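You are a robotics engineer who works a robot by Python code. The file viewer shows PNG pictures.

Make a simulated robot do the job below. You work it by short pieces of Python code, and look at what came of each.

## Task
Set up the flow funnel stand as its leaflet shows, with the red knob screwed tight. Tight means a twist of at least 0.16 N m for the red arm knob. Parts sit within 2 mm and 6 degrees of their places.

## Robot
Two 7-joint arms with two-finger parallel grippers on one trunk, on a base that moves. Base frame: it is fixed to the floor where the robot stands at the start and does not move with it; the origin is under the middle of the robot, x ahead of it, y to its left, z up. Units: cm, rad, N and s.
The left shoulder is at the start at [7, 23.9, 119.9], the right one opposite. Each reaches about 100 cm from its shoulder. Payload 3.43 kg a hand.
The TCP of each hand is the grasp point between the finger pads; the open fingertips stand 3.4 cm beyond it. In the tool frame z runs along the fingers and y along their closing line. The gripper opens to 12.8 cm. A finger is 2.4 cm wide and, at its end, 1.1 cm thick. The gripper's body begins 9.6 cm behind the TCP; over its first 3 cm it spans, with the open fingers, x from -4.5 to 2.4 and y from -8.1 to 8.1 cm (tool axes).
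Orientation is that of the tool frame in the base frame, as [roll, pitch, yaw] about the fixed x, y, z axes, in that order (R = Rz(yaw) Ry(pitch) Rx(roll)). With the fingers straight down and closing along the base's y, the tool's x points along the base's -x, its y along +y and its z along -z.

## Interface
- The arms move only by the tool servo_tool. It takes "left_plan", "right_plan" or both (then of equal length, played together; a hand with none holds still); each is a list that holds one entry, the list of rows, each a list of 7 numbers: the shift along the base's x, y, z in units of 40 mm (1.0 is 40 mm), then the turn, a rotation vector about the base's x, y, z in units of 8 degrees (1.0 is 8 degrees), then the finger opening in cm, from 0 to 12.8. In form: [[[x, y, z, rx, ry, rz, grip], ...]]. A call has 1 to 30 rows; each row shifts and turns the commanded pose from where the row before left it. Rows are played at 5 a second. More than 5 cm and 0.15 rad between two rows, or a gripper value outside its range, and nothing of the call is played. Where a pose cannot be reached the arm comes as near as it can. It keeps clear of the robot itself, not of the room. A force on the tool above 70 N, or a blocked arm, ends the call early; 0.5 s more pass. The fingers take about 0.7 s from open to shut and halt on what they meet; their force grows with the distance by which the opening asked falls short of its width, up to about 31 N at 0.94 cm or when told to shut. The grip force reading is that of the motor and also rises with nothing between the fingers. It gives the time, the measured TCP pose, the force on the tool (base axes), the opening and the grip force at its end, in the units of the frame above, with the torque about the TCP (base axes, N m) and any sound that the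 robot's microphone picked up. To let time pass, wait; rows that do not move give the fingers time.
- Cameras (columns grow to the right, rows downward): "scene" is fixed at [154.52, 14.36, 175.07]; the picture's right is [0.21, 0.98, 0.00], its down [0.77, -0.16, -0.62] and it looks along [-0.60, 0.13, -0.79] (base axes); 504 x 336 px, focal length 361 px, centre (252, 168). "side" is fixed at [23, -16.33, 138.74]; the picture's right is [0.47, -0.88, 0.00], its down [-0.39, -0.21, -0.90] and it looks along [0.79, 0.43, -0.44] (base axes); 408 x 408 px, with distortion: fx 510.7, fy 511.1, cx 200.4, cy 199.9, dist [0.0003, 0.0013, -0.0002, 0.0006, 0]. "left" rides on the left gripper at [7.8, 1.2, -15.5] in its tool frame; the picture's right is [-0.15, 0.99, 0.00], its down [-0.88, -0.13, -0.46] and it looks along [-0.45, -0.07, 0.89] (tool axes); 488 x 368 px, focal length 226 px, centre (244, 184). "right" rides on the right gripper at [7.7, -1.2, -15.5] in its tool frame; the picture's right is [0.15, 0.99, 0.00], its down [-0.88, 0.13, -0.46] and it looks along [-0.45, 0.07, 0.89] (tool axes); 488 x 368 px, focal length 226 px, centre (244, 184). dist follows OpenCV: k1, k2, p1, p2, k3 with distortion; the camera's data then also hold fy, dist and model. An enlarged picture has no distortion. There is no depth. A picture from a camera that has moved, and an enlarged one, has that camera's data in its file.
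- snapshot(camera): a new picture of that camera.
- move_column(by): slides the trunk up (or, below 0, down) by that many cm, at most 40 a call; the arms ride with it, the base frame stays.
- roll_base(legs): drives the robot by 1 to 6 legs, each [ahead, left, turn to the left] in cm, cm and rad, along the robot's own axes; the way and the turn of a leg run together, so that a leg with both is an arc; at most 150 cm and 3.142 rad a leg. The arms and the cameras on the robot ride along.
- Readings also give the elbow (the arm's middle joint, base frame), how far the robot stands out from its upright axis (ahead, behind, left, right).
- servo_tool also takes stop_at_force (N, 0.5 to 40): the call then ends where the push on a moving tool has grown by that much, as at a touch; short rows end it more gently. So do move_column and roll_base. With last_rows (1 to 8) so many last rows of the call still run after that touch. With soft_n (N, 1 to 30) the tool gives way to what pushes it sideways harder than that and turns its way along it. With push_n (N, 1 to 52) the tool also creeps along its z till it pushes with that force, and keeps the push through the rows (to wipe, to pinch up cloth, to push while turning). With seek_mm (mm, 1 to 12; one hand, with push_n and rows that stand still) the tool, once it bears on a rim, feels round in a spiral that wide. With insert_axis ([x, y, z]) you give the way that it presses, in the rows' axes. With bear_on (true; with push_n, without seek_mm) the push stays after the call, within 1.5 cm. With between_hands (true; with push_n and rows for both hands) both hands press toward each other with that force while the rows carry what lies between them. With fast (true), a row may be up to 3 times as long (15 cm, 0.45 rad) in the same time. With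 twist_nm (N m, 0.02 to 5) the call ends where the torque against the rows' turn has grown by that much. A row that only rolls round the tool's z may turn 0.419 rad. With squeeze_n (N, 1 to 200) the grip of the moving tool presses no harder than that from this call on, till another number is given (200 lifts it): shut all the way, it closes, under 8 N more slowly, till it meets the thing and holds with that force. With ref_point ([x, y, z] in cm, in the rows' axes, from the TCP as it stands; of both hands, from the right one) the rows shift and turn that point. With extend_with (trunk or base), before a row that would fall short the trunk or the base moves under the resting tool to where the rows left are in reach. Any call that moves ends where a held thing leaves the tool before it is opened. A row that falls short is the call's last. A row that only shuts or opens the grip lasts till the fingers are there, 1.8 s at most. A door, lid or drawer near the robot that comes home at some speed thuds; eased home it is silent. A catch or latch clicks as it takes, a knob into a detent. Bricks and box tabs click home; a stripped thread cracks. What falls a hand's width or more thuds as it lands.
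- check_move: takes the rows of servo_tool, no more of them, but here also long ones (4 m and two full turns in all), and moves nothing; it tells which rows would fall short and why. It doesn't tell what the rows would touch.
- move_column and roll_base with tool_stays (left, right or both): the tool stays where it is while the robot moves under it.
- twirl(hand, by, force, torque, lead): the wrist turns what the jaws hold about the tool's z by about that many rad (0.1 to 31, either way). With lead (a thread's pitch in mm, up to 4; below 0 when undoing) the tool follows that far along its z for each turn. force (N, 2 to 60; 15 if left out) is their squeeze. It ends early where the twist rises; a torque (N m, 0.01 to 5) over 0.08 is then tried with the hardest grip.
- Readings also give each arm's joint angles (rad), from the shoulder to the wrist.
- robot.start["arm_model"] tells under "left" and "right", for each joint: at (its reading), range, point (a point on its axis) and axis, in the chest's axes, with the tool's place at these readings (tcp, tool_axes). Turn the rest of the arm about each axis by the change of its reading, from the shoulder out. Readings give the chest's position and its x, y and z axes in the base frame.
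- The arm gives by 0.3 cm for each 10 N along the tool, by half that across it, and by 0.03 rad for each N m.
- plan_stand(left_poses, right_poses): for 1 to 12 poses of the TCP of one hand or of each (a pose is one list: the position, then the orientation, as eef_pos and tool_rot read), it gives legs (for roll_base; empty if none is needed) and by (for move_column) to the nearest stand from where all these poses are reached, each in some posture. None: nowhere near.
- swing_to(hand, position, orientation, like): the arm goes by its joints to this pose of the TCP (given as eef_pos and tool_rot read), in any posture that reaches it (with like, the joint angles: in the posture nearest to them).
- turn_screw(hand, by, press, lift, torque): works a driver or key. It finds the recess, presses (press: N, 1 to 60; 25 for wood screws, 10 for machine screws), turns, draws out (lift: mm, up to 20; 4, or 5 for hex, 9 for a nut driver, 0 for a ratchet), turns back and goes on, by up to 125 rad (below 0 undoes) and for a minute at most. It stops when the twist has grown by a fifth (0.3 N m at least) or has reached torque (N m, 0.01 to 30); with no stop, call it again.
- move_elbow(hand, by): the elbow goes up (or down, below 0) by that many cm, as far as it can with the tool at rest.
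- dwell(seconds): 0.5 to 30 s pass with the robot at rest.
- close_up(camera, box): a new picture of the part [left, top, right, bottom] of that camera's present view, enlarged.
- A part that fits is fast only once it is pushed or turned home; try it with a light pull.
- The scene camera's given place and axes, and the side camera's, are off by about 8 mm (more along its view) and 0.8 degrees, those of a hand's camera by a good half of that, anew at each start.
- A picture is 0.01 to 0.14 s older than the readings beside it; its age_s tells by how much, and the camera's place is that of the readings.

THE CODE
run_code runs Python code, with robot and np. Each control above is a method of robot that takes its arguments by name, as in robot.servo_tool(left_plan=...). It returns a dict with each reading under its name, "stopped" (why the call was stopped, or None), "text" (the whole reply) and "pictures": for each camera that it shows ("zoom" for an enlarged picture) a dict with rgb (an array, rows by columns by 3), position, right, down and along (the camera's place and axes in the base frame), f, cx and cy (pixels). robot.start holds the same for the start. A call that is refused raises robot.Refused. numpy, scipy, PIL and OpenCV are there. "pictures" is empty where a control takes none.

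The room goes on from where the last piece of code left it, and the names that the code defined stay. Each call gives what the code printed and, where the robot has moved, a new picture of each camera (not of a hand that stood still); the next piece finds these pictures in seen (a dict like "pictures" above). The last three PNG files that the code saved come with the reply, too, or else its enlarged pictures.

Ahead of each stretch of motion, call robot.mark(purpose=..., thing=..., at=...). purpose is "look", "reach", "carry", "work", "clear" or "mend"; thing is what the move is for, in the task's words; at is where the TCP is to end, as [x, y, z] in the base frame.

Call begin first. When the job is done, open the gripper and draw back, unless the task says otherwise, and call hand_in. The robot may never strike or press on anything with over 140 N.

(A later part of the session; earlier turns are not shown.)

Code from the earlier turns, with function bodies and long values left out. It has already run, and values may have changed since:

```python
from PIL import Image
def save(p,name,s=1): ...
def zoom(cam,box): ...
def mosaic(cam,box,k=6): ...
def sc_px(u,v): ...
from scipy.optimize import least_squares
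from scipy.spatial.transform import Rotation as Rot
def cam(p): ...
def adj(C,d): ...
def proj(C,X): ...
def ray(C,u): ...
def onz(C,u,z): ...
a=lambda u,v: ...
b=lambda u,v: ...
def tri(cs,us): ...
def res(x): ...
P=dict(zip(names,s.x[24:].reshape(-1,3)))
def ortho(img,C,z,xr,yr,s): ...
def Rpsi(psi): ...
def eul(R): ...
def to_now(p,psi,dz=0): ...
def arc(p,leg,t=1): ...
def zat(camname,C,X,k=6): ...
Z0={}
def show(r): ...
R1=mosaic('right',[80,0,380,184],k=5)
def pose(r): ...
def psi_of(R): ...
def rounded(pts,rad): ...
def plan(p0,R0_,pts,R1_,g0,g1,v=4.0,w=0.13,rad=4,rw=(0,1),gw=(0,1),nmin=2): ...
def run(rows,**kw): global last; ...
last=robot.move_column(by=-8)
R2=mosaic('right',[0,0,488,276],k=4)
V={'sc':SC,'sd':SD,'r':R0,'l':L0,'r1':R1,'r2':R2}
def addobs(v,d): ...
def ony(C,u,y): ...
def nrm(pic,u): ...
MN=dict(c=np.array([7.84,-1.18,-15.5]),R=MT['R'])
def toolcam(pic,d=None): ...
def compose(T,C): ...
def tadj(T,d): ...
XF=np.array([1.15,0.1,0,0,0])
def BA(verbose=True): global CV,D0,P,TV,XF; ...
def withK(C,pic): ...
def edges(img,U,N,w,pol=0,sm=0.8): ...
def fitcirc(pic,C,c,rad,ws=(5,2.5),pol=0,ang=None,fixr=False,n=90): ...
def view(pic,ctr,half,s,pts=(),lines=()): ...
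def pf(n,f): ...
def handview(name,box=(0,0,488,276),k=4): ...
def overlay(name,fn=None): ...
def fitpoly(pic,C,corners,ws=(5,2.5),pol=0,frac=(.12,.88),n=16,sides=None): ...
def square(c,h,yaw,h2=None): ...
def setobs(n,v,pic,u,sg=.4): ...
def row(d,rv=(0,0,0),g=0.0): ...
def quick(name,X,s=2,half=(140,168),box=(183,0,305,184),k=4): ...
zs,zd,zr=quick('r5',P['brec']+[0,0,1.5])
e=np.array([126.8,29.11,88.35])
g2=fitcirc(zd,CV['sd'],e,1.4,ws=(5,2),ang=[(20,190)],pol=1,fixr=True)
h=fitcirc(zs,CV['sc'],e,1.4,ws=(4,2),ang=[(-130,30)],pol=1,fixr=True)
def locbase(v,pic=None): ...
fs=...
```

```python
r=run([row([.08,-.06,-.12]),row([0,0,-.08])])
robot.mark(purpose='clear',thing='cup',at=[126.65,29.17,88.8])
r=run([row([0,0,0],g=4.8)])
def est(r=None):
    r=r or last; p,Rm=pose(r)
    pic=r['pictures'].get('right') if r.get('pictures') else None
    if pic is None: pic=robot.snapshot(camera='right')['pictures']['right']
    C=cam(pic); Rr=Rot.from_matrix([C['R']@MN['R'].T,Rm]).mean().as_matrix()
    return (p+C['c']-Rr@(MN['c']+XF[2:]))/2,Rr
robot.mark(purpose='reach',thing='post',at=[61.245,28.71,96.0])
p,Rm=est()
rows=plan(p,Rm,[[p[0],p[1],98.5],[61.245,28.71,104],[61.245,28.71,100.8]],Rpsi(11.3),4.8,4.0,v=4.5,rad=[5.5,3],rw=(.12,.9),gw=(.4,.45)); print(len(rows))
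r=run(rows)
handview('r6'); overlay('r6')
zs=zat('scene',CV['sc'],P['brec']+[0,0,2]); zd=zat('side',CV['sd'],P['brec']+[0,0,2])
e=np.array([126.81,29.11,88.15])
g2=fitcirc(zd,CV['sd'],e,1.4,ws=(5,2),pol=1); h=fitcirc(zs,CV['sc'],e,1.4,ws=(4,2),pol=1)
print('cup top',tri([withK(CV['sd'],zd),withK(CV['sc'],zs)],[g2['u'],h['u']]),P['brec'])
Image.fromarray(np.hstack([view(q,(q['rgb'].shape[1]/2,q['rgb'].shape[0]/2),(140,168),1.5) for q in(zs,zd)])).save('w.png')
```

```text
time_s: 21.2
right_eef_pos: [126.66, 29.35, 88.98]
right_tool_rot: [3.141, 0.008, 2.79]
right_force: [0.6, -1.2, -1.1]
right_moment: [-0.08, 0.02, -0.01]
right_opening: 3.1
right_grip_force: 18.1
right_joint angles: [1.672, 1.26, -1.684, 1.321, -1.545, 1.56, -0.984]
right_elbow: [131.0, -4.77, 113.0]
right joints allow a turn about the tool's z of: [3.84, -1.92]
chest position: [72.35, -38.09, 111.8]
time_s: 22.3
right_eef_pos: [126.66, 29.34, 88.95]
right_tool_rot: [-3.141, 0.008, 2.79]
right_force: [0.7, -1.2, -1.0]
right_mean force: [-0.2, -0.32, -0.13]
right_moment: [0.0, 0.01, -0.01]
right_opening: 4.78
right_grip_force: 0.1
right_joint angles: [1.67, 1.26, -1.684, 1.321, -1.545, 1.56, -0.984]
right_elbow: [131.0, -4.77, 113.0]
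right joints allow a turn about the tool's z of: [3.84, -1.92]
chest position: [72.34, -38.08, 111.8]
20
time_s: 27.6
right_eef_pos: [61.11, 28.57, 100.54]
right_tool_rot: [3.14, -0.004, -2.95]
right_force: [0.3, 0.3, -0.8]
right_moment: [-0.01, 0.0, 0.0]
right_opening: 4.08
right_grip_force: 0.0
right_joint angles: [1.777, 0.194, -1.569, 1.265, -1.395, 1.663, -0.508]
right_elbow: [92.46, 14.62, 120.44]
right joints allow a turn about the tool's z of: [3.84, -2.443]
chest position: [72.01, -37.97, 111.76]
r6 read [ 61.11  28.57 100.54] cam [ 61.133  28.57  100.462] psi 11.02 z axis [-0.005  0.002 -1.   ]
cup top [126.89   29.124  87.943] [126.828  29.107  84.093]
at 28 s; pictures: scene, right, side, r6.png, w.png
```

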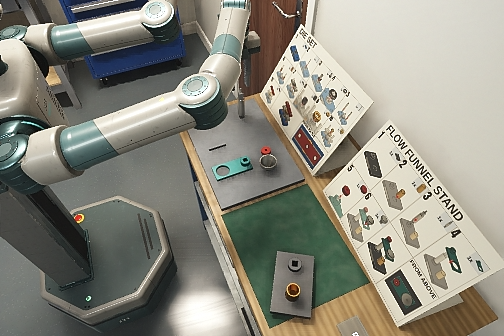

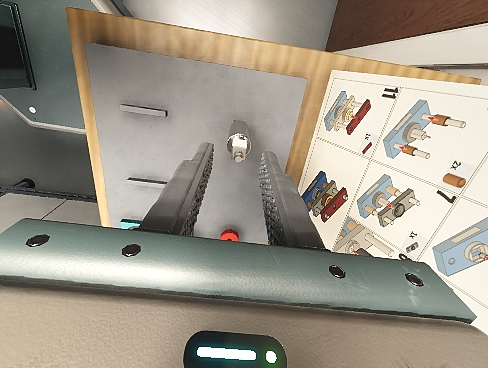

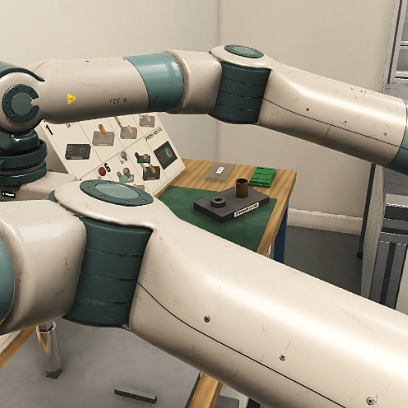

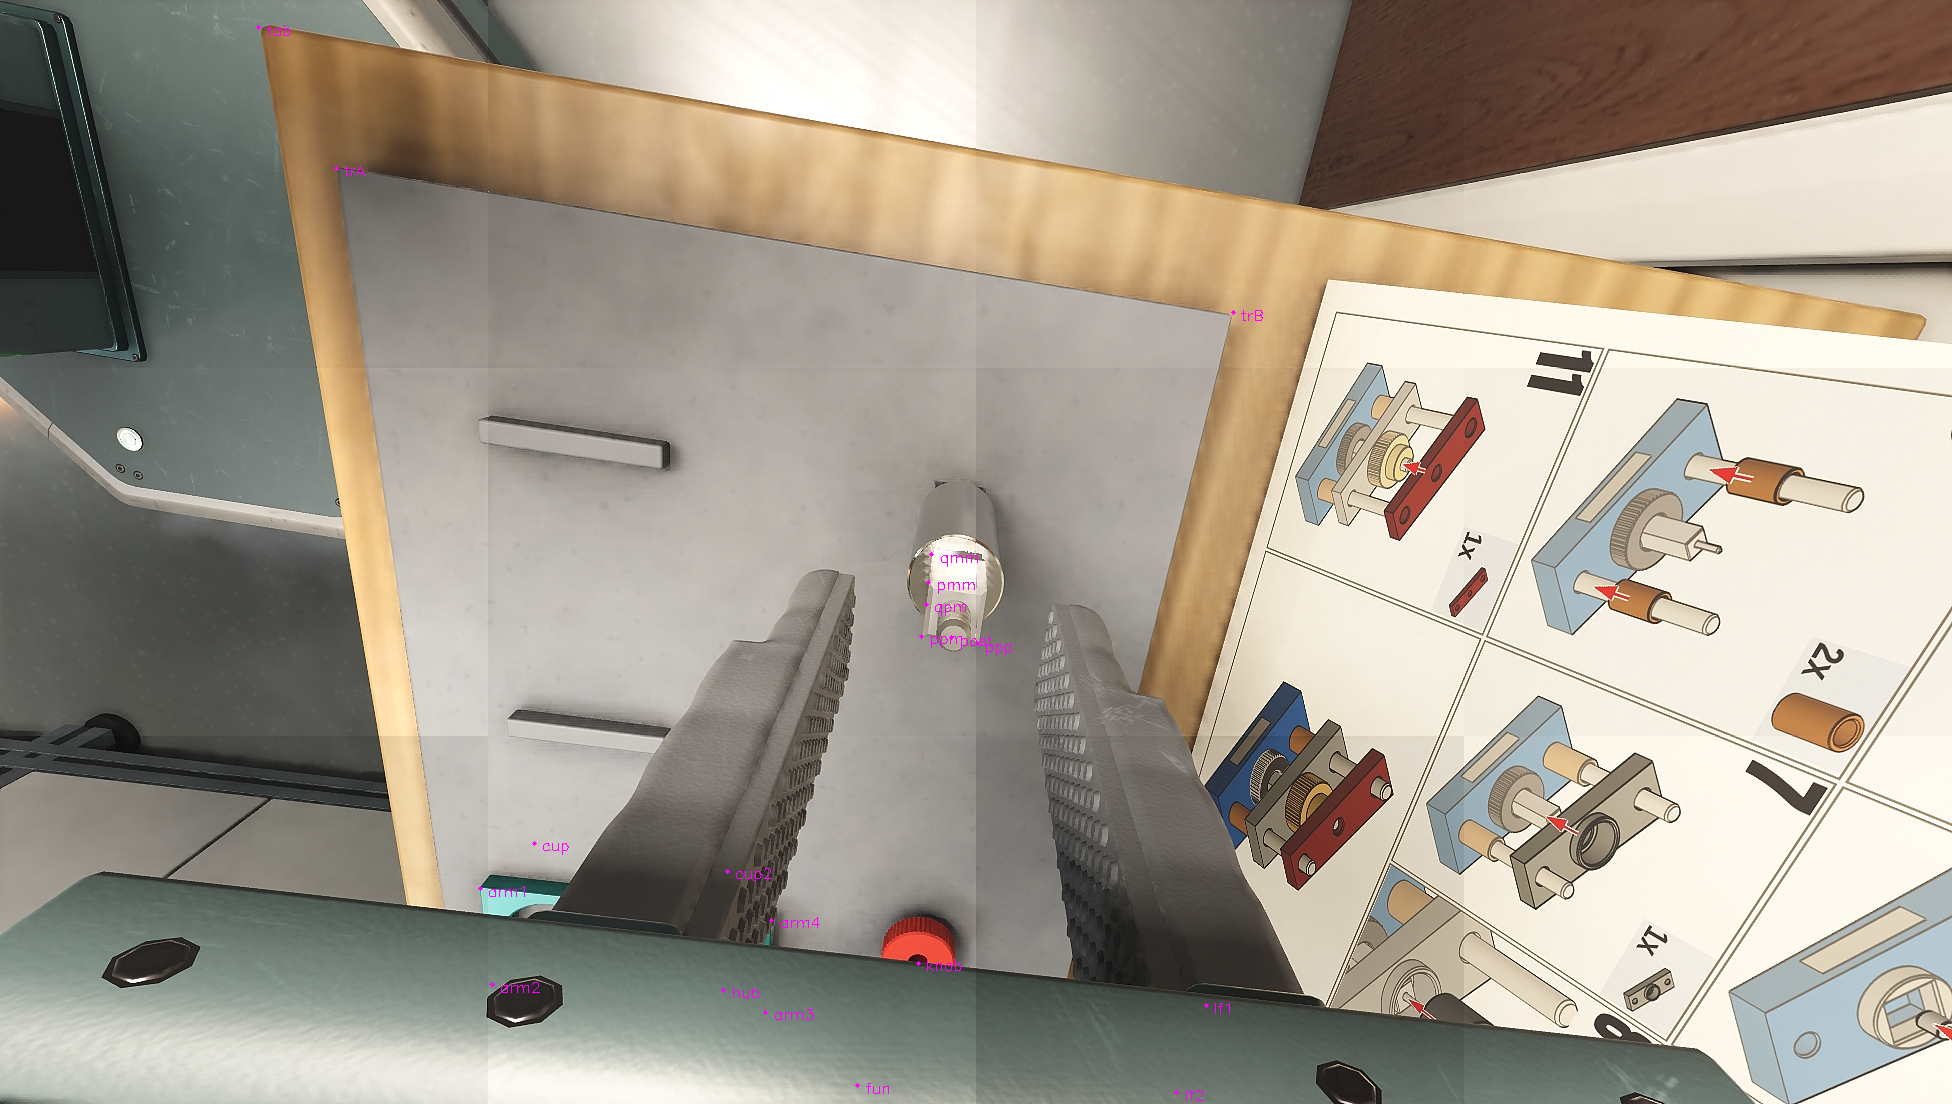

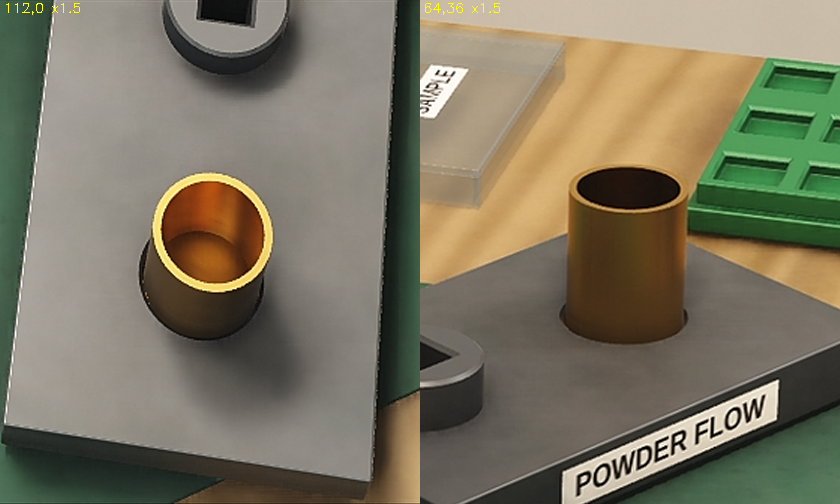

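```python
zr=zat('right',CV['r6'],P['post']-[0,0,3])
addobs('r6',dict(trA=(339,168),trB=(1232,315)))
f=fitcirc(zr,CV['r6'],P['post'],.28,ws=(4,2),n=36); pf('post',f)
Image.fromarray(view(zr,f['u']+[0,-95],(100,150),4,[f['E']])).save('w.png')
```

```text
post [61.232 28.75  96.429] r 0.297 mad 0.001 n 36
at 28 s; pictures: w.png
```

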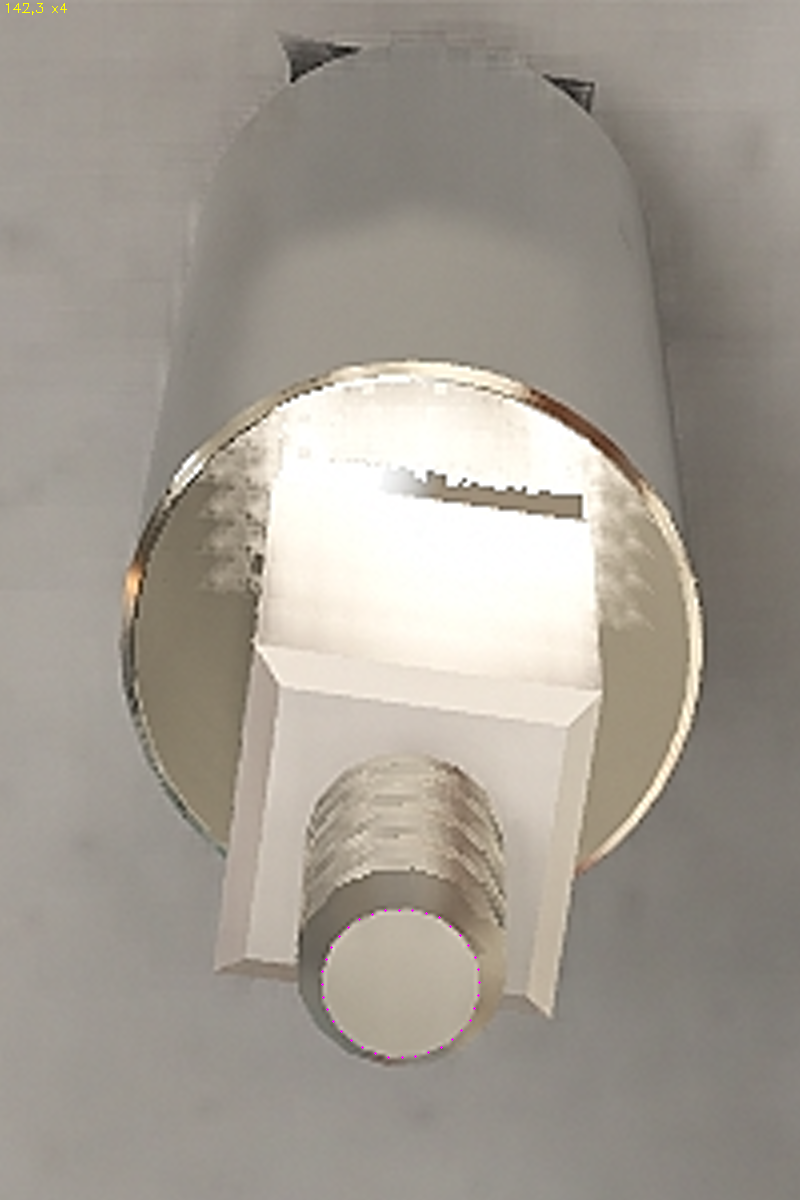

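```python
setobs('post','r6',zr,f['u'])
for n,u in dict(pmm=(256,645),ppm=(214,972),ppp=(553,1018)).items(): setobs(n,'r6',zr,(142+u[0]/4,3+u[1]/4),.5)
BA(['post','pmm','ppm','ppp'])
pc=(P['pmm']+P['ppp'])/4+P['post']/2; p,Rm=TV['r6']; print(pc,p)
rows=plan(p,Rm,[[pc[0],pc[1],99.2],[pc[0],pc[1],96.05]],Rpsi(11.3),4.0,3.0,v=1.6,rad=1,rw=(0,.5),gw=(.5,.55)); print(len(rows))
r=run(rows)
zs,zd,zr=quick('r7',P['post']-[0,0,3],box=(183,92,305,184))
f=fitcirc(zr,CV['r7'],P['post'],.3,ws=(5,2),n=36); pf('post',f); T=TV['r7']; print('in tool',T[1].T@(f['c']-T[0]))
```

```text
cost 55.5 n 231 mount [0.514 0.56  0.623 0.248 0.579 0.234] sd [0.027 0.036 0.088 0.154 0.12  0.104] [ 1.183  0.077 -0.017  0.004 -0.018]
r4 true-read [ 0.081 -0.007  0.007 -0.603  0.484 -0.064] true-cam [-0.017 -0.007 -0.008] [-0.031 -0.859 -0.427]
r5 true-read [ 0.     0.002  0.03   0.888 -0.155  0.411] true-cam [-0.035  0.005 -0.043] [-0.798  0.716 -0.248]
r6 true-read [ 0.006 -0.021 -0.021  0.861  0.655  1.249] true-cam [-0.011 -0.021  0.049] [-1.106  0.006 -0.178]
post [61.241 28.728 96.4  ] {'sc': 0.3, 'sd': 1.1, 'r1': 0.7, 'r2': 0.2, 'r6': 0.2}
pmm [60.696 27.918 94.684] {'sd': 1.6, 'r2': 0.2, 'r1': 0.9, 'sc': 0.7, 'r6': 0.4}
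ppm [62.069 28.189 94.674] {'sd': 0.7, 'r2': 0.5, 'r1': 0.5, 'sc': 0.6, 'r6': 0.2}
ppp [61.794 29.561 94.678] {'r2': 0.3, 'r1': 0.8, 'sc': 0.1, 'r6': 0.2}
[61.243 28.734 95.54 ] [ 61.116  28.549 100.519]
6
time_s: 29.2
right_eef_pos: [61.28, 28.72, 96.27]
right_tool_rot: [-3.14, 0.002, -2.94]
right_force: [0.0, 0.7, 0.4]
right_moment: [0.03, 0.0, -0.04]
right_opening: 3.03
right_grip_force: 0.1
right_joint angles: [1.721, 0.201, -1.595, 1.286, -1.435, 1.618, -0.508]
right_elbow: [92.28, 14.94, 118.13]
right joints allow a turn about the tool's z of: [3.491, -2.443]
chest position: [72.01, -37.97, 111.76]
r7 read [61.28 28.72 96.27] cam [61.336 28.75  96.17 ] psi 11.48 z axis [ 0.003 -0.001 -1.   ]
post [61.254 28.694 96.4  ] r 0.299 mad 0.001 n 36
in tool [ 0.061 -0.03  -0.18 ]
at 29 s; pictures: scene, right, side, w.png
```

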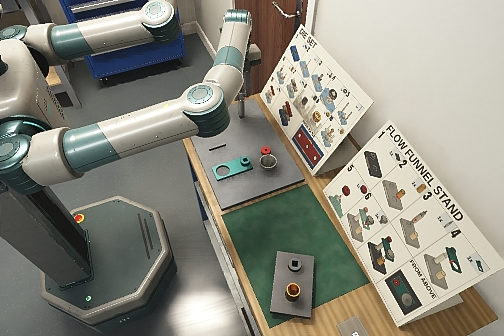

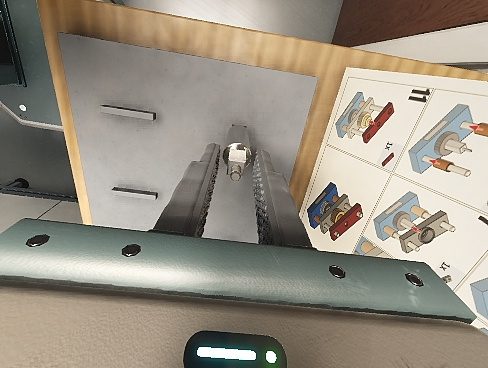

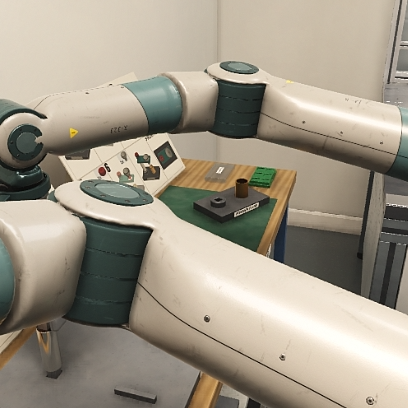

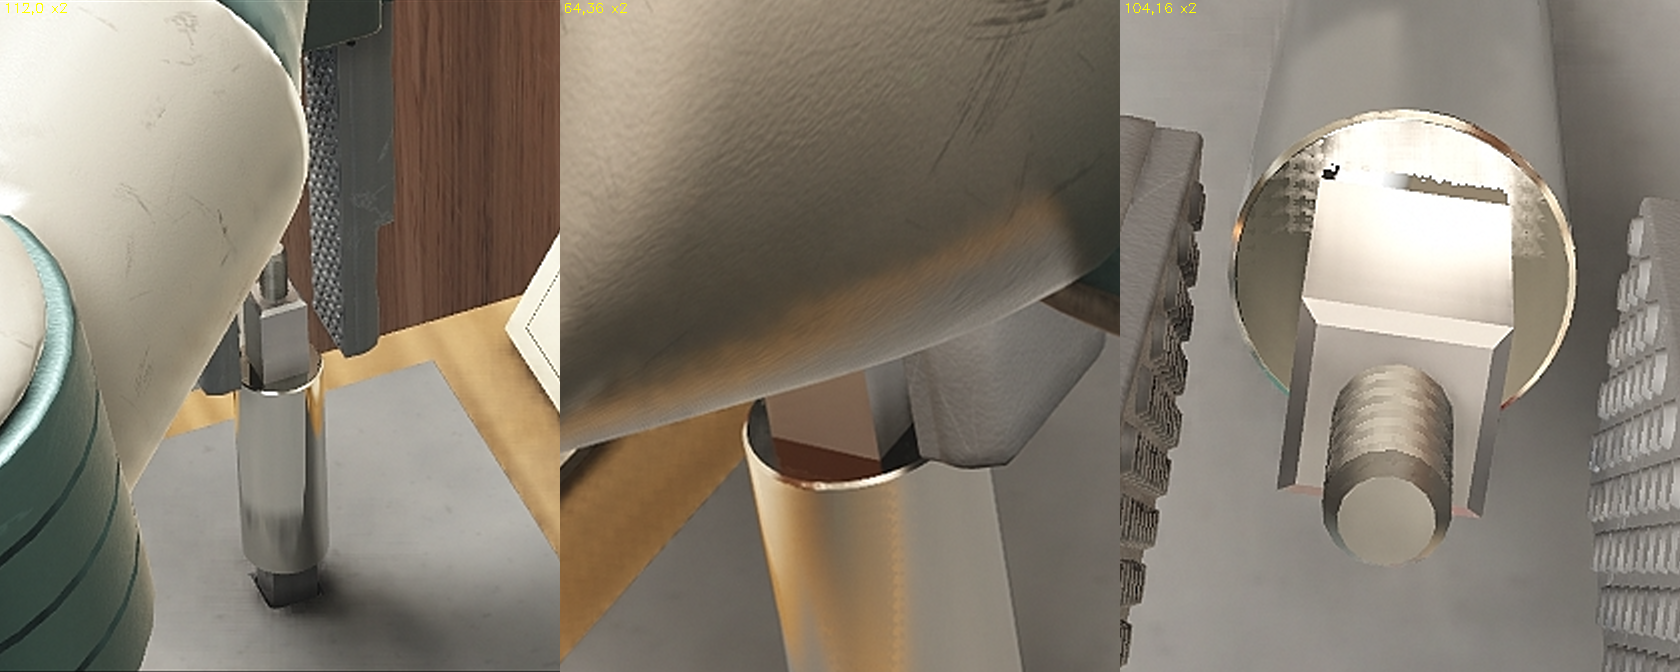

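```python
r=run([row([0,0,0],g=0)],squeeze_n=200)
assert 1.0<r['right_opening']<1.6
robot.mark(purpose='carry',thing='post',at=[119.6,31.8,96.7])
p,Rm=est()
rows=plan(p,Rm,[[p[0],p[1],105.5],[119.45,31.87,105.5],[119.45,31.87,101.2]],Rpsi(-20.6),0,0,v=4.2,rad=[5,3.5],rw=(.12,.85)); print(len(rows),np.array(rows)[:4,:3]*4)
r=run(rows)
zs,zd,zr=quick('r8',P['bhub']+[0,0,2.5],box=(122,0,366,184))
```

```text
time_s: 29.8
right_eef_pos: [61.23, 28.76, 96.27]
right_tool_rot: [-3.14, 0.004, -2.942]
right_force: [1.0, 0.5, 0.9]
right_mean force: [0.26, 0.22, 0.3]
right_moment: [0.07, -0.03, -0.02]
right_opening: 1.38
right_grip_force: 30.7
right_joint angles: [1.721, 0.197, -1.597, 1.283, -1.436, 1.62, -0.51]
right_elbow: [92.18, 15.13, 118.46]
right joints allow a turn about the tool's z of: [3.491, -2.443]
chest position: [72.01, -37.97, 111.76]
20 [[0.    0.    0.673]
 [0.    0.    2.02 ]
 [0.196 0.01  3.351]
 [2.54  0.136 2.899]]
time_s: 35.1
right_eef_pos: [119.48, 32.05, 101.12]
right_tool_rot: [3.138, -0.007, 2.785]
right_force: [-0.8, 0.5, -3.5]
right_moment: [-0.02, 0.0, -0.05]
right_opening: 1.39
right_grip_force: 31.0
right_joint angles: [1.843, 1.127, -1.618, 1.297, -1.511, 1.78, -0.864]
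right_elbow: [127.89, -0.76, 117.46]
right joints allow a turn about the tool's z of: [3.84, -2.094]
chest position: [72.28, -37.95, 111.92]
r8 read [119.48  32.05 101.12] cam [119.619  31.884 101.097] psi -20.48 z axis [-0.006  0.006 -1.   ]
at 35 s; pictures: scene, right, side, w.png
```

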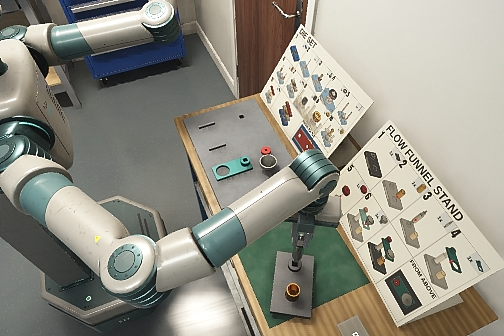

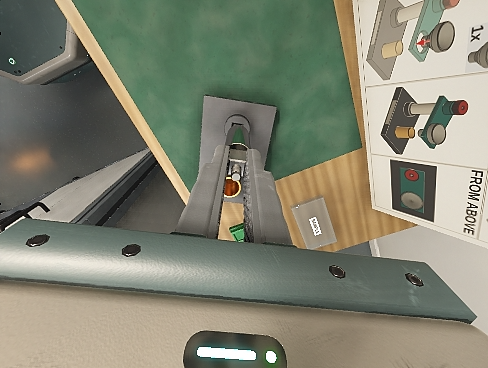

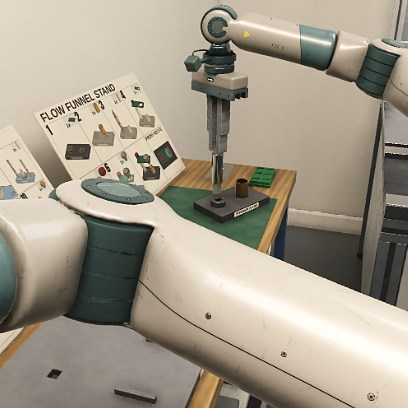

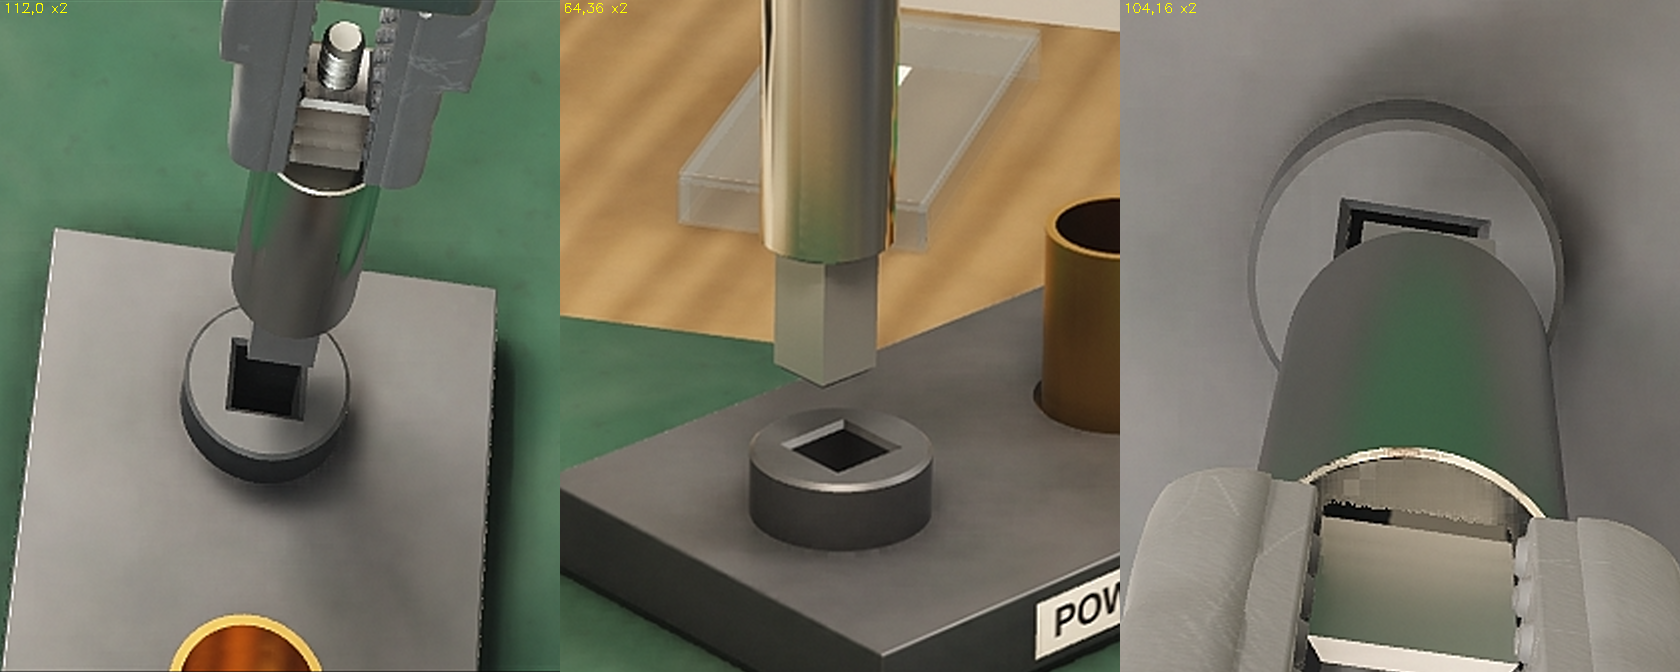

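```python
A8=(zs,zd,zr)
Image.fromarray(np.hstack([view(zs,(248,185),(35,50),8),view(zd,(200,237),(45,50),8),view(zr,(252,130),(50,50),6).__array__()[:600].tolist() and np.pad(view(zr,(252,130),(50,50),6),((0,200),(0,0),(0,0)))])).save('v.png')
zdT=zat('side',CV['sd'],P['bhub']+[0,0,11]); save(zdT,'w.png',2)
overlay('r8')
```

```text
at 35 s; pictures: v.png, w.png, r8.png
```

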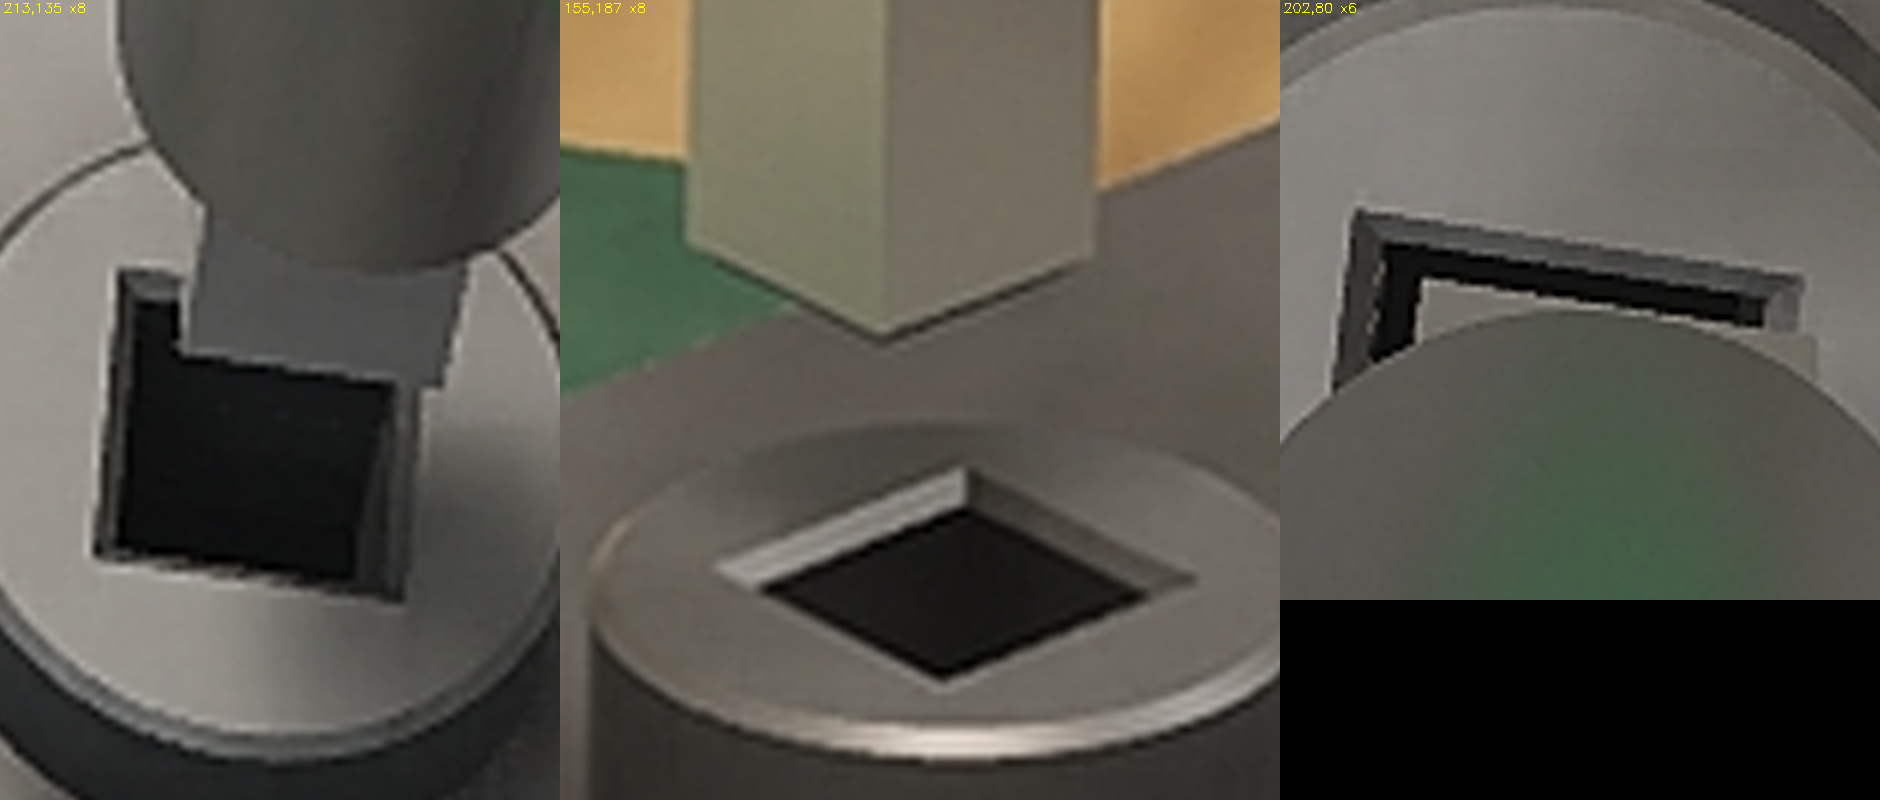

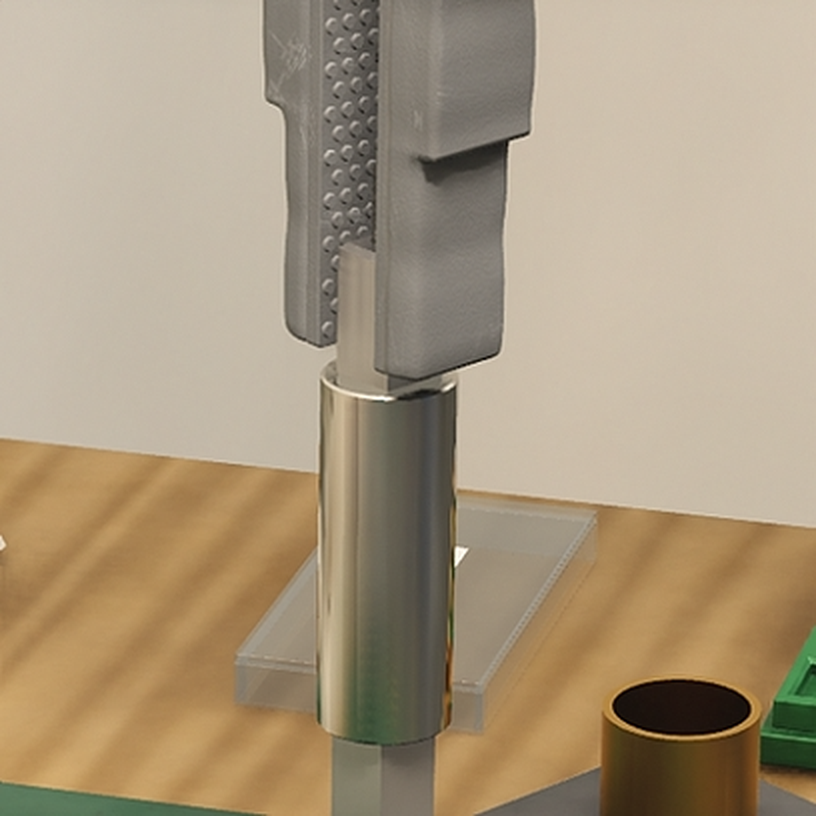

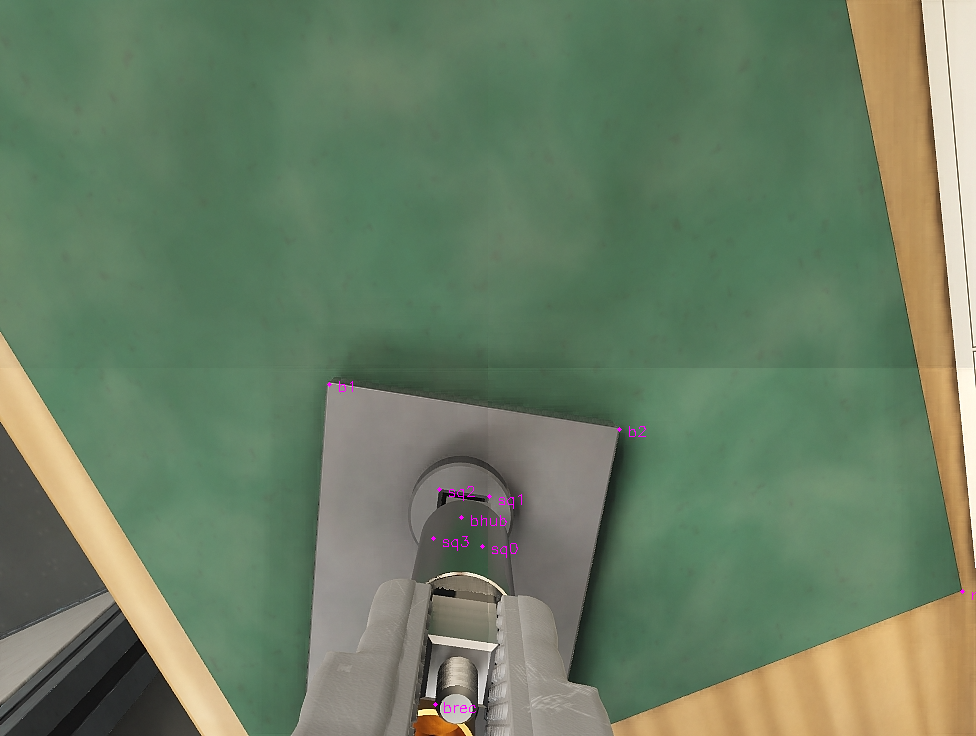

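```python
g_sc=lambda u,v:(213+u/8,135+v/8); g_sd=lambda u,v:(155+(u-560)/8,187+v/8); g_r=lambda u,v:(202+(u-1280)/6,80+v/6)
for n,u in dict(sq0=(966,466),sq1=(712,568),sq3=(1202,578)).items(): setobs(n,'sd',zd,g_sd(*u))
for n,u in dict(sq2=(1356,209),sq1=(1804,276)).items(): setobs(n,'r8',zr,g_r(*u))
addobs('r8',dict(b1=(328,382),b2=(619,429),m2=(962,591)))
print(proj(withK(CV['sc'],zs),P['sq0']),g_sc(404,603),proj(withK(CV['sc'],zs),P['sq3']),g_sc(92,560))
BA(['sq0','sq1','sq2','sq3'])
BH=np.mean([P['sq%d'%i] for i in range(4)],0); print('socket',BH)
ob=[('sc',zs,0,g_sc(442,389)),('sc',zs,3,g_sc(181,353)),('sd',zd,1,g_sd(685,244)),('sd',zd,2,g_sd(882,332)),('sd',zd,3,g_sd(1094,252)),('r8',zr,2,g_r(1422,279)),('r8',zr,1,g_r(1816,337))]
def rf(x): 
    Q=square(x[:3],.7,x[3]); return np.concatenate([proj(withK(CV[v],pic),Q[i])-u for v,pic,i,u in ob])
s=least_squares(rf,[119.5,32,87.2,-20.6]); print(s.x,s.fun); foot=s.x[:3]
T=TV['r8']; top0=T[0]+T[1]@[.06,0,-.18]
zrT=zat('right',CV['r8'],top0)
fa=fitcirc(zrT,CV['r8'],top0,.3,ws=(8,2),n=36); fb=fitcirc(zs,CV['sc'],top0,.3,ws=(2.5,1.5),n=36,pol=-1)
top=tri([withK(CV['r8'],zrT),withK(CV['sc'],zs)],[fa['u'],fb['u']]); print('top',top,fa['r'],fb['r'],'tool',T[0],T[1][:,2]); ax=(top-foot)/np.linalg.norm(top-foot); print('axis',ax,np.linalg.norm(top-foot))
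print('in tool',T[1].T@(top-T[0]),T[1].T@(foot-T[0]))
```

```text
[263.756 210.269] (263.5, 210.375) [224.431 204.632] (224.5, 205.0)
cost 61.8 n 259 mount [0.516 0.56  0.635 0.254 0.567 0.244] sd [0.027 0.036 0.087 0.149 0.116 0.101] [ 1.183  0.074 -0.045 -0.006 -0.005]
r6 true-read [-0.002 -0.027 -0.012  0.729  0.545  1.187] true-cam [ 0.009 -0.029  0.045] [-1.238 -0.105 -0.24 ]
r7 true-read [ 0.014  0.017 -0.044 -0.139 -0.577 -1.288] true-cam [-0.014 -0.017  0.044] [0.048 0.514 1.219]
r8 true-read [ 0.08  -0.066 -0.015  0.809  0.593 -0.467] true-cam [-0.036  0.074 -0.004] [-0.39  -0.47   1.303]
sq0 [120.698  32.323  85.56 ] {'sc': 0.0, 'r4': 0.1, 'r5': 0.1, 'sd': 0.3}
sq1 [119.113  32.918  85.551] {'sc': 0.3, 'r4': 0.0, 'r5': 0.1, 'sd': 0.2, 'r8': 0.2}
sq2 [118.517  31.334  85.546] {'sc': 0.2, 'r4': 0.1, 'r5': 0.0, 'r8': 0.1}
sq3 [120.102  30.736  85.566] {'sc': 0.1, 'r4': 0.0, 'r5': 0.0, 'sd': 0.2}
socket [119.607  31.828  85.555]
[119.366  32.074  87.369 -20.295] [ 0.282 -0.505  0.067 -0.488  0.536 -0.094  0.328  0.496  0.365  0.086  0.189  0.112  0.231  0.004]
top [119.504  32.001 101.29 ] 0.2989005829129483 0.3045667743335549 tool [119.56   31.984 101.105] [-0.006  0.007 -1.   ]
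axis [ 0.01  -0.005  1.   ] 13.921923945651104
in tool [ 0.06  -0.003 -0.185] [ 0.106 -0.041 13.737]
at 35 s; pictures: 226_zoom.png
```

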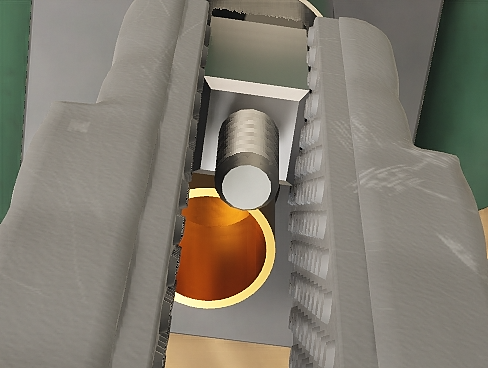

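```python
FOOT_T=T[1].T@(foot-T[0]); TOP_T=T[1].T@(top-T[0])
rv=np.cross(ax,[0,0,1])*.85+[0,0,-.004]
d=np.r_[(BH-foot)[:2],0]-np.cross(rv,foot-T[0])*[1,1,0]
rows=[row(d*.7+[0,0,-.45],rv*.7),row(d*.3+[0,0,-.55],rv*.3),row([0,0,-.35])]
r=run(rows)
zs,zd,zr=quick('r9',P['bhub']+[0,0,2.5],box=(122,0,366,184))
Image.fromarray(np.hstack([view(zs,(248,185),(35,50),8),view(zd,(200,247),(45,50),8),np.pad(view(zr,(252,130),(50,50),6),((0,200),(0,0),(0,0)))])).save('v.png')
```

```text
time_s: 36.2
right_eef_pos: [119.61, 31.88, 99.82]
right_tool_rot: [-3.137, 0.004, 2.775]
right_force: [0.4, 0.3, -4.2]
right_moment: [0.04, -0.04, 0.01]
right_opening: 1.39
right_grip_force: 31.1
right_joint angles: [1.824, 1.129, -1.623, 1.304, -1.517, 1.77, -0.853]
right_elbow: [127.82, -0.74, 117.32]
right joints allow a turn about the tool's z of: [3.84, -2.094]
chest position: [72.28, -37.96, 111.92]
r9 read [119.61  31.88  99.82] cam [119.564  31.808  99.837] psi -21.04 z axis [ 0.001 -0.006 -1.   ]
at 36 s; pictures: scene, right, side, w.png, v.png
```

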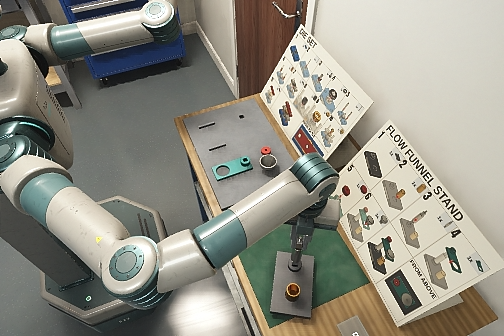

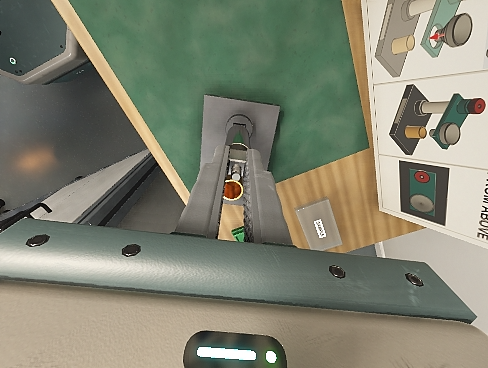

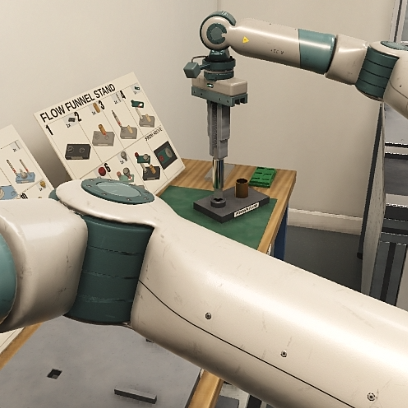

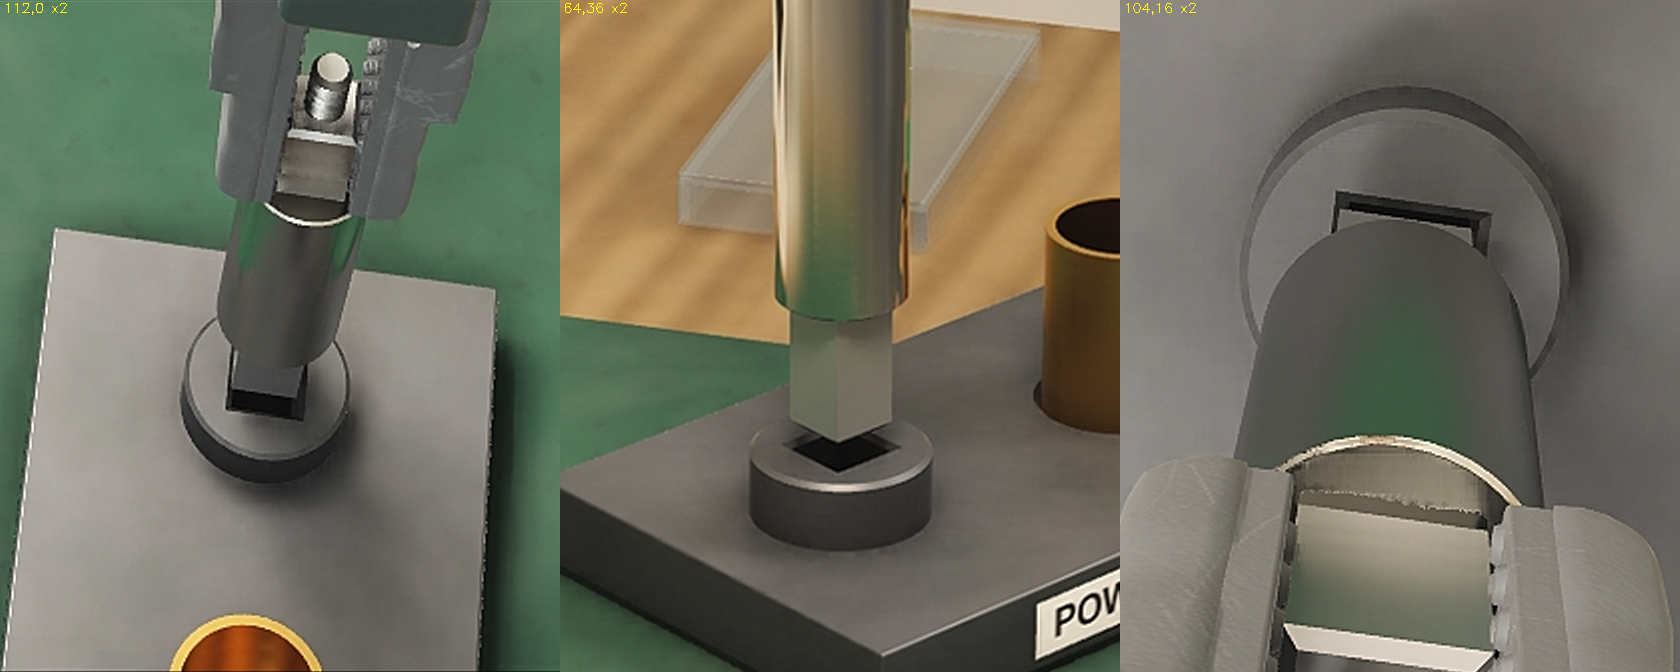

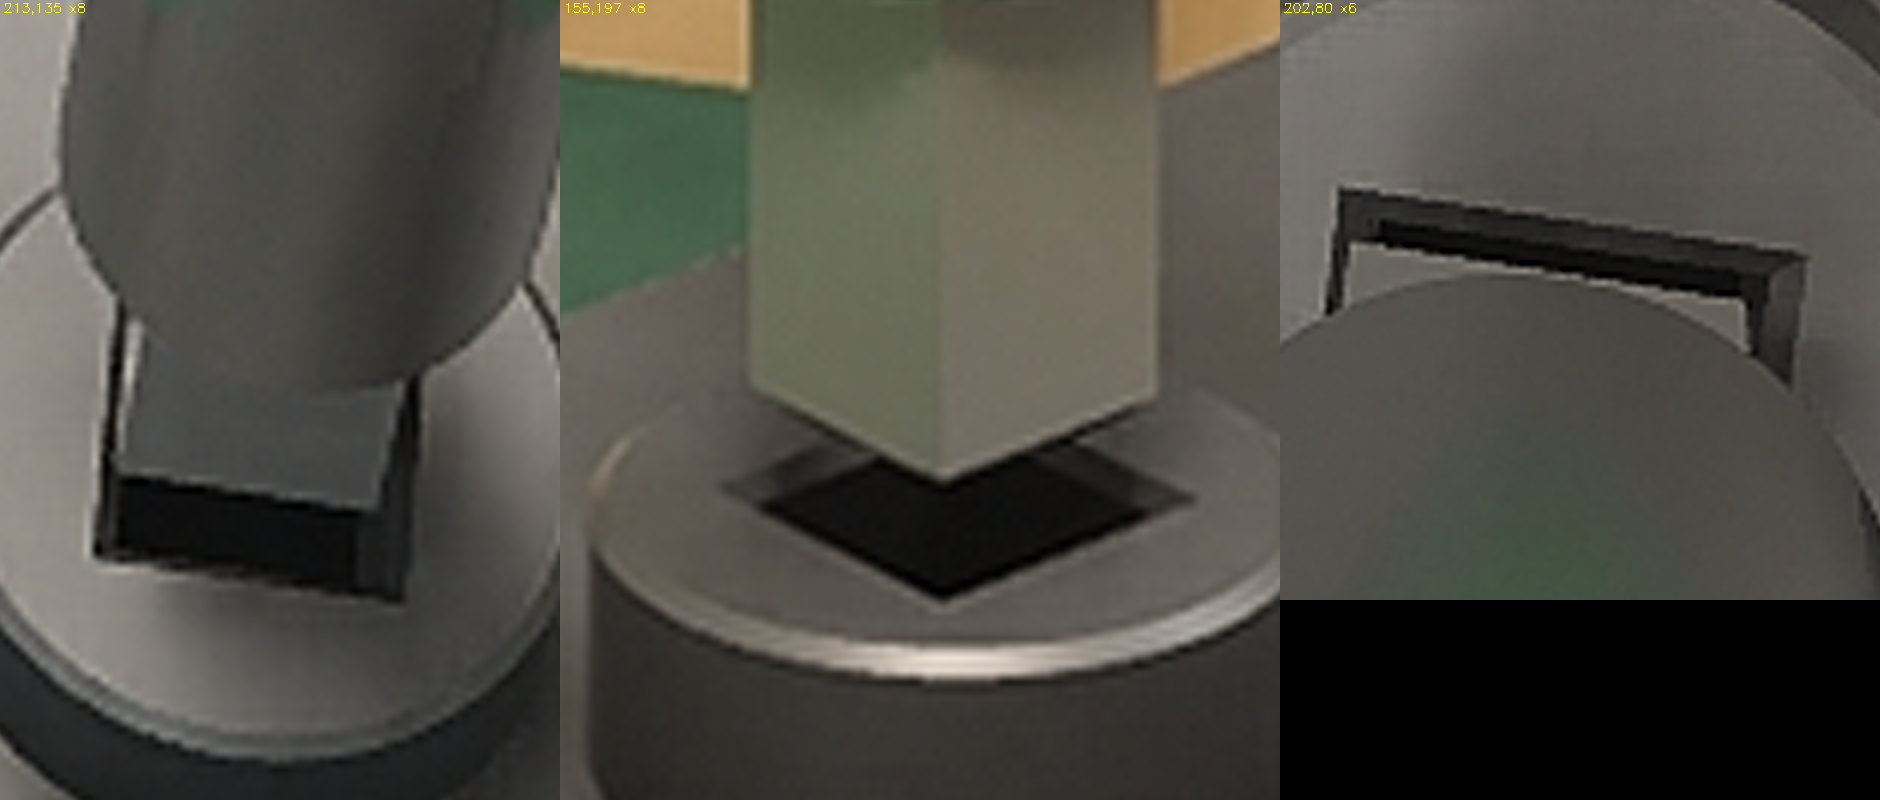

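```python
g_sd=lambda u,v:(155+(u-560)/8,197+v/8)
for n,u in dict(sq2=(1339,186),sq1=(1809,258)).items(): setobs(n,'r9',zr,g_r(*u))
BA(False)
ob=[('sc',zs,0,g_sc(378,512)),('sc',zs,3,g_sc(117,474)),('sd',zd,1,g_sd(747,382)),('sd',zd,2,g_sd(943,478)),('sd',zd,3,g_sd(1157,392)),('r9',zr,2,g_r(1351,241)),('r9',zr,1,g_r(1744,301))]
s=least_squares(rf,[119.5,32,86.2,-20.6]); print(s.x,s.fun); foot=s.x[:3]
d=np.r_[(BH-foot)[:2],0]; print(d); assert np.linalg.norm(d)<.2
rv=np.array([.003,0,.003]); d=d*.8-np.cross(rv,[0,0,-13.7])
rows=[row(d+[0,0,-.25],rv),row([0,0,-.3]),row([0,0,-.4])]+[row([0,0,-.5])]*3+[row([0,0,-.3])]+[row([0,0,-.2])]*5
r=run(rows,stop_at_force=12)
zs,zd,zr=quick('r10',P['bhub']+[0,0,2.5],box=(122,0,366,184))
```

```text
cost 62.5 n 269 mount [0.515 0.561 0.633 0.255 0.571 0.246] sd [0.027 0.035 0.087 0.148 0.116 0.1  ] [ 1.183  0.075 -0.044 -0.015 -0.007]
r7 true-read [ 0.014  0.021 -0.045 -0.158 -0.579 -1.3  ] true-cam [-0.014 -0.021  0.045] [0.029 0.512 1.207]
r8 true-read [ 0.079 -0.065 -0.016  0.78   0.63  -0.524] true-cam [-0.041  0.068 -0.004] [-0.419 -0.432  1.247]
r9 true-read [-0.012 -0.019  0.007  0.079  0.444 -0.367] true-cam [ 0.026  0.04  -0.009] [ 0.42  -0.772  0.828]
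[119.486  31.791  86.184 -20.817] [ 0.029 -0.711  0.143 -0.705  0.566  0.272  0.199  0.13   0.046  0.429 -0.024  0.426  0.411  0.095]
[0.122 0.036 0.   ]
time_s: 38.9
right_eef_pos: [119.51, 31.94, 96.64]
right_tool_rot: [3.137, 0.003, 2.784]
right_force: [0.9, -0.4, 8.4]
right_moment: [-0.11, -0.03, 0.03]
right_opening: 1.39
right_grip_force: 31.0
right_joint angles: [1.766, 1.148, -1.627, 1.333, -1.529, 1.703, -0.853]
right_elbow: [128.05, -1.07, 115.81]
right joints allow a turn about the tool's z of: [3.84, -2.094]
chest position: [72.2, -38.06, 111.9]
r10 read [119.51  31.94  96.64] cam [119.713  31.906  96.621] psi -20.49 z axis [ 0.004  0.002 -1.   ]
at 39 s; pictures: scene, right, side, w.png
```

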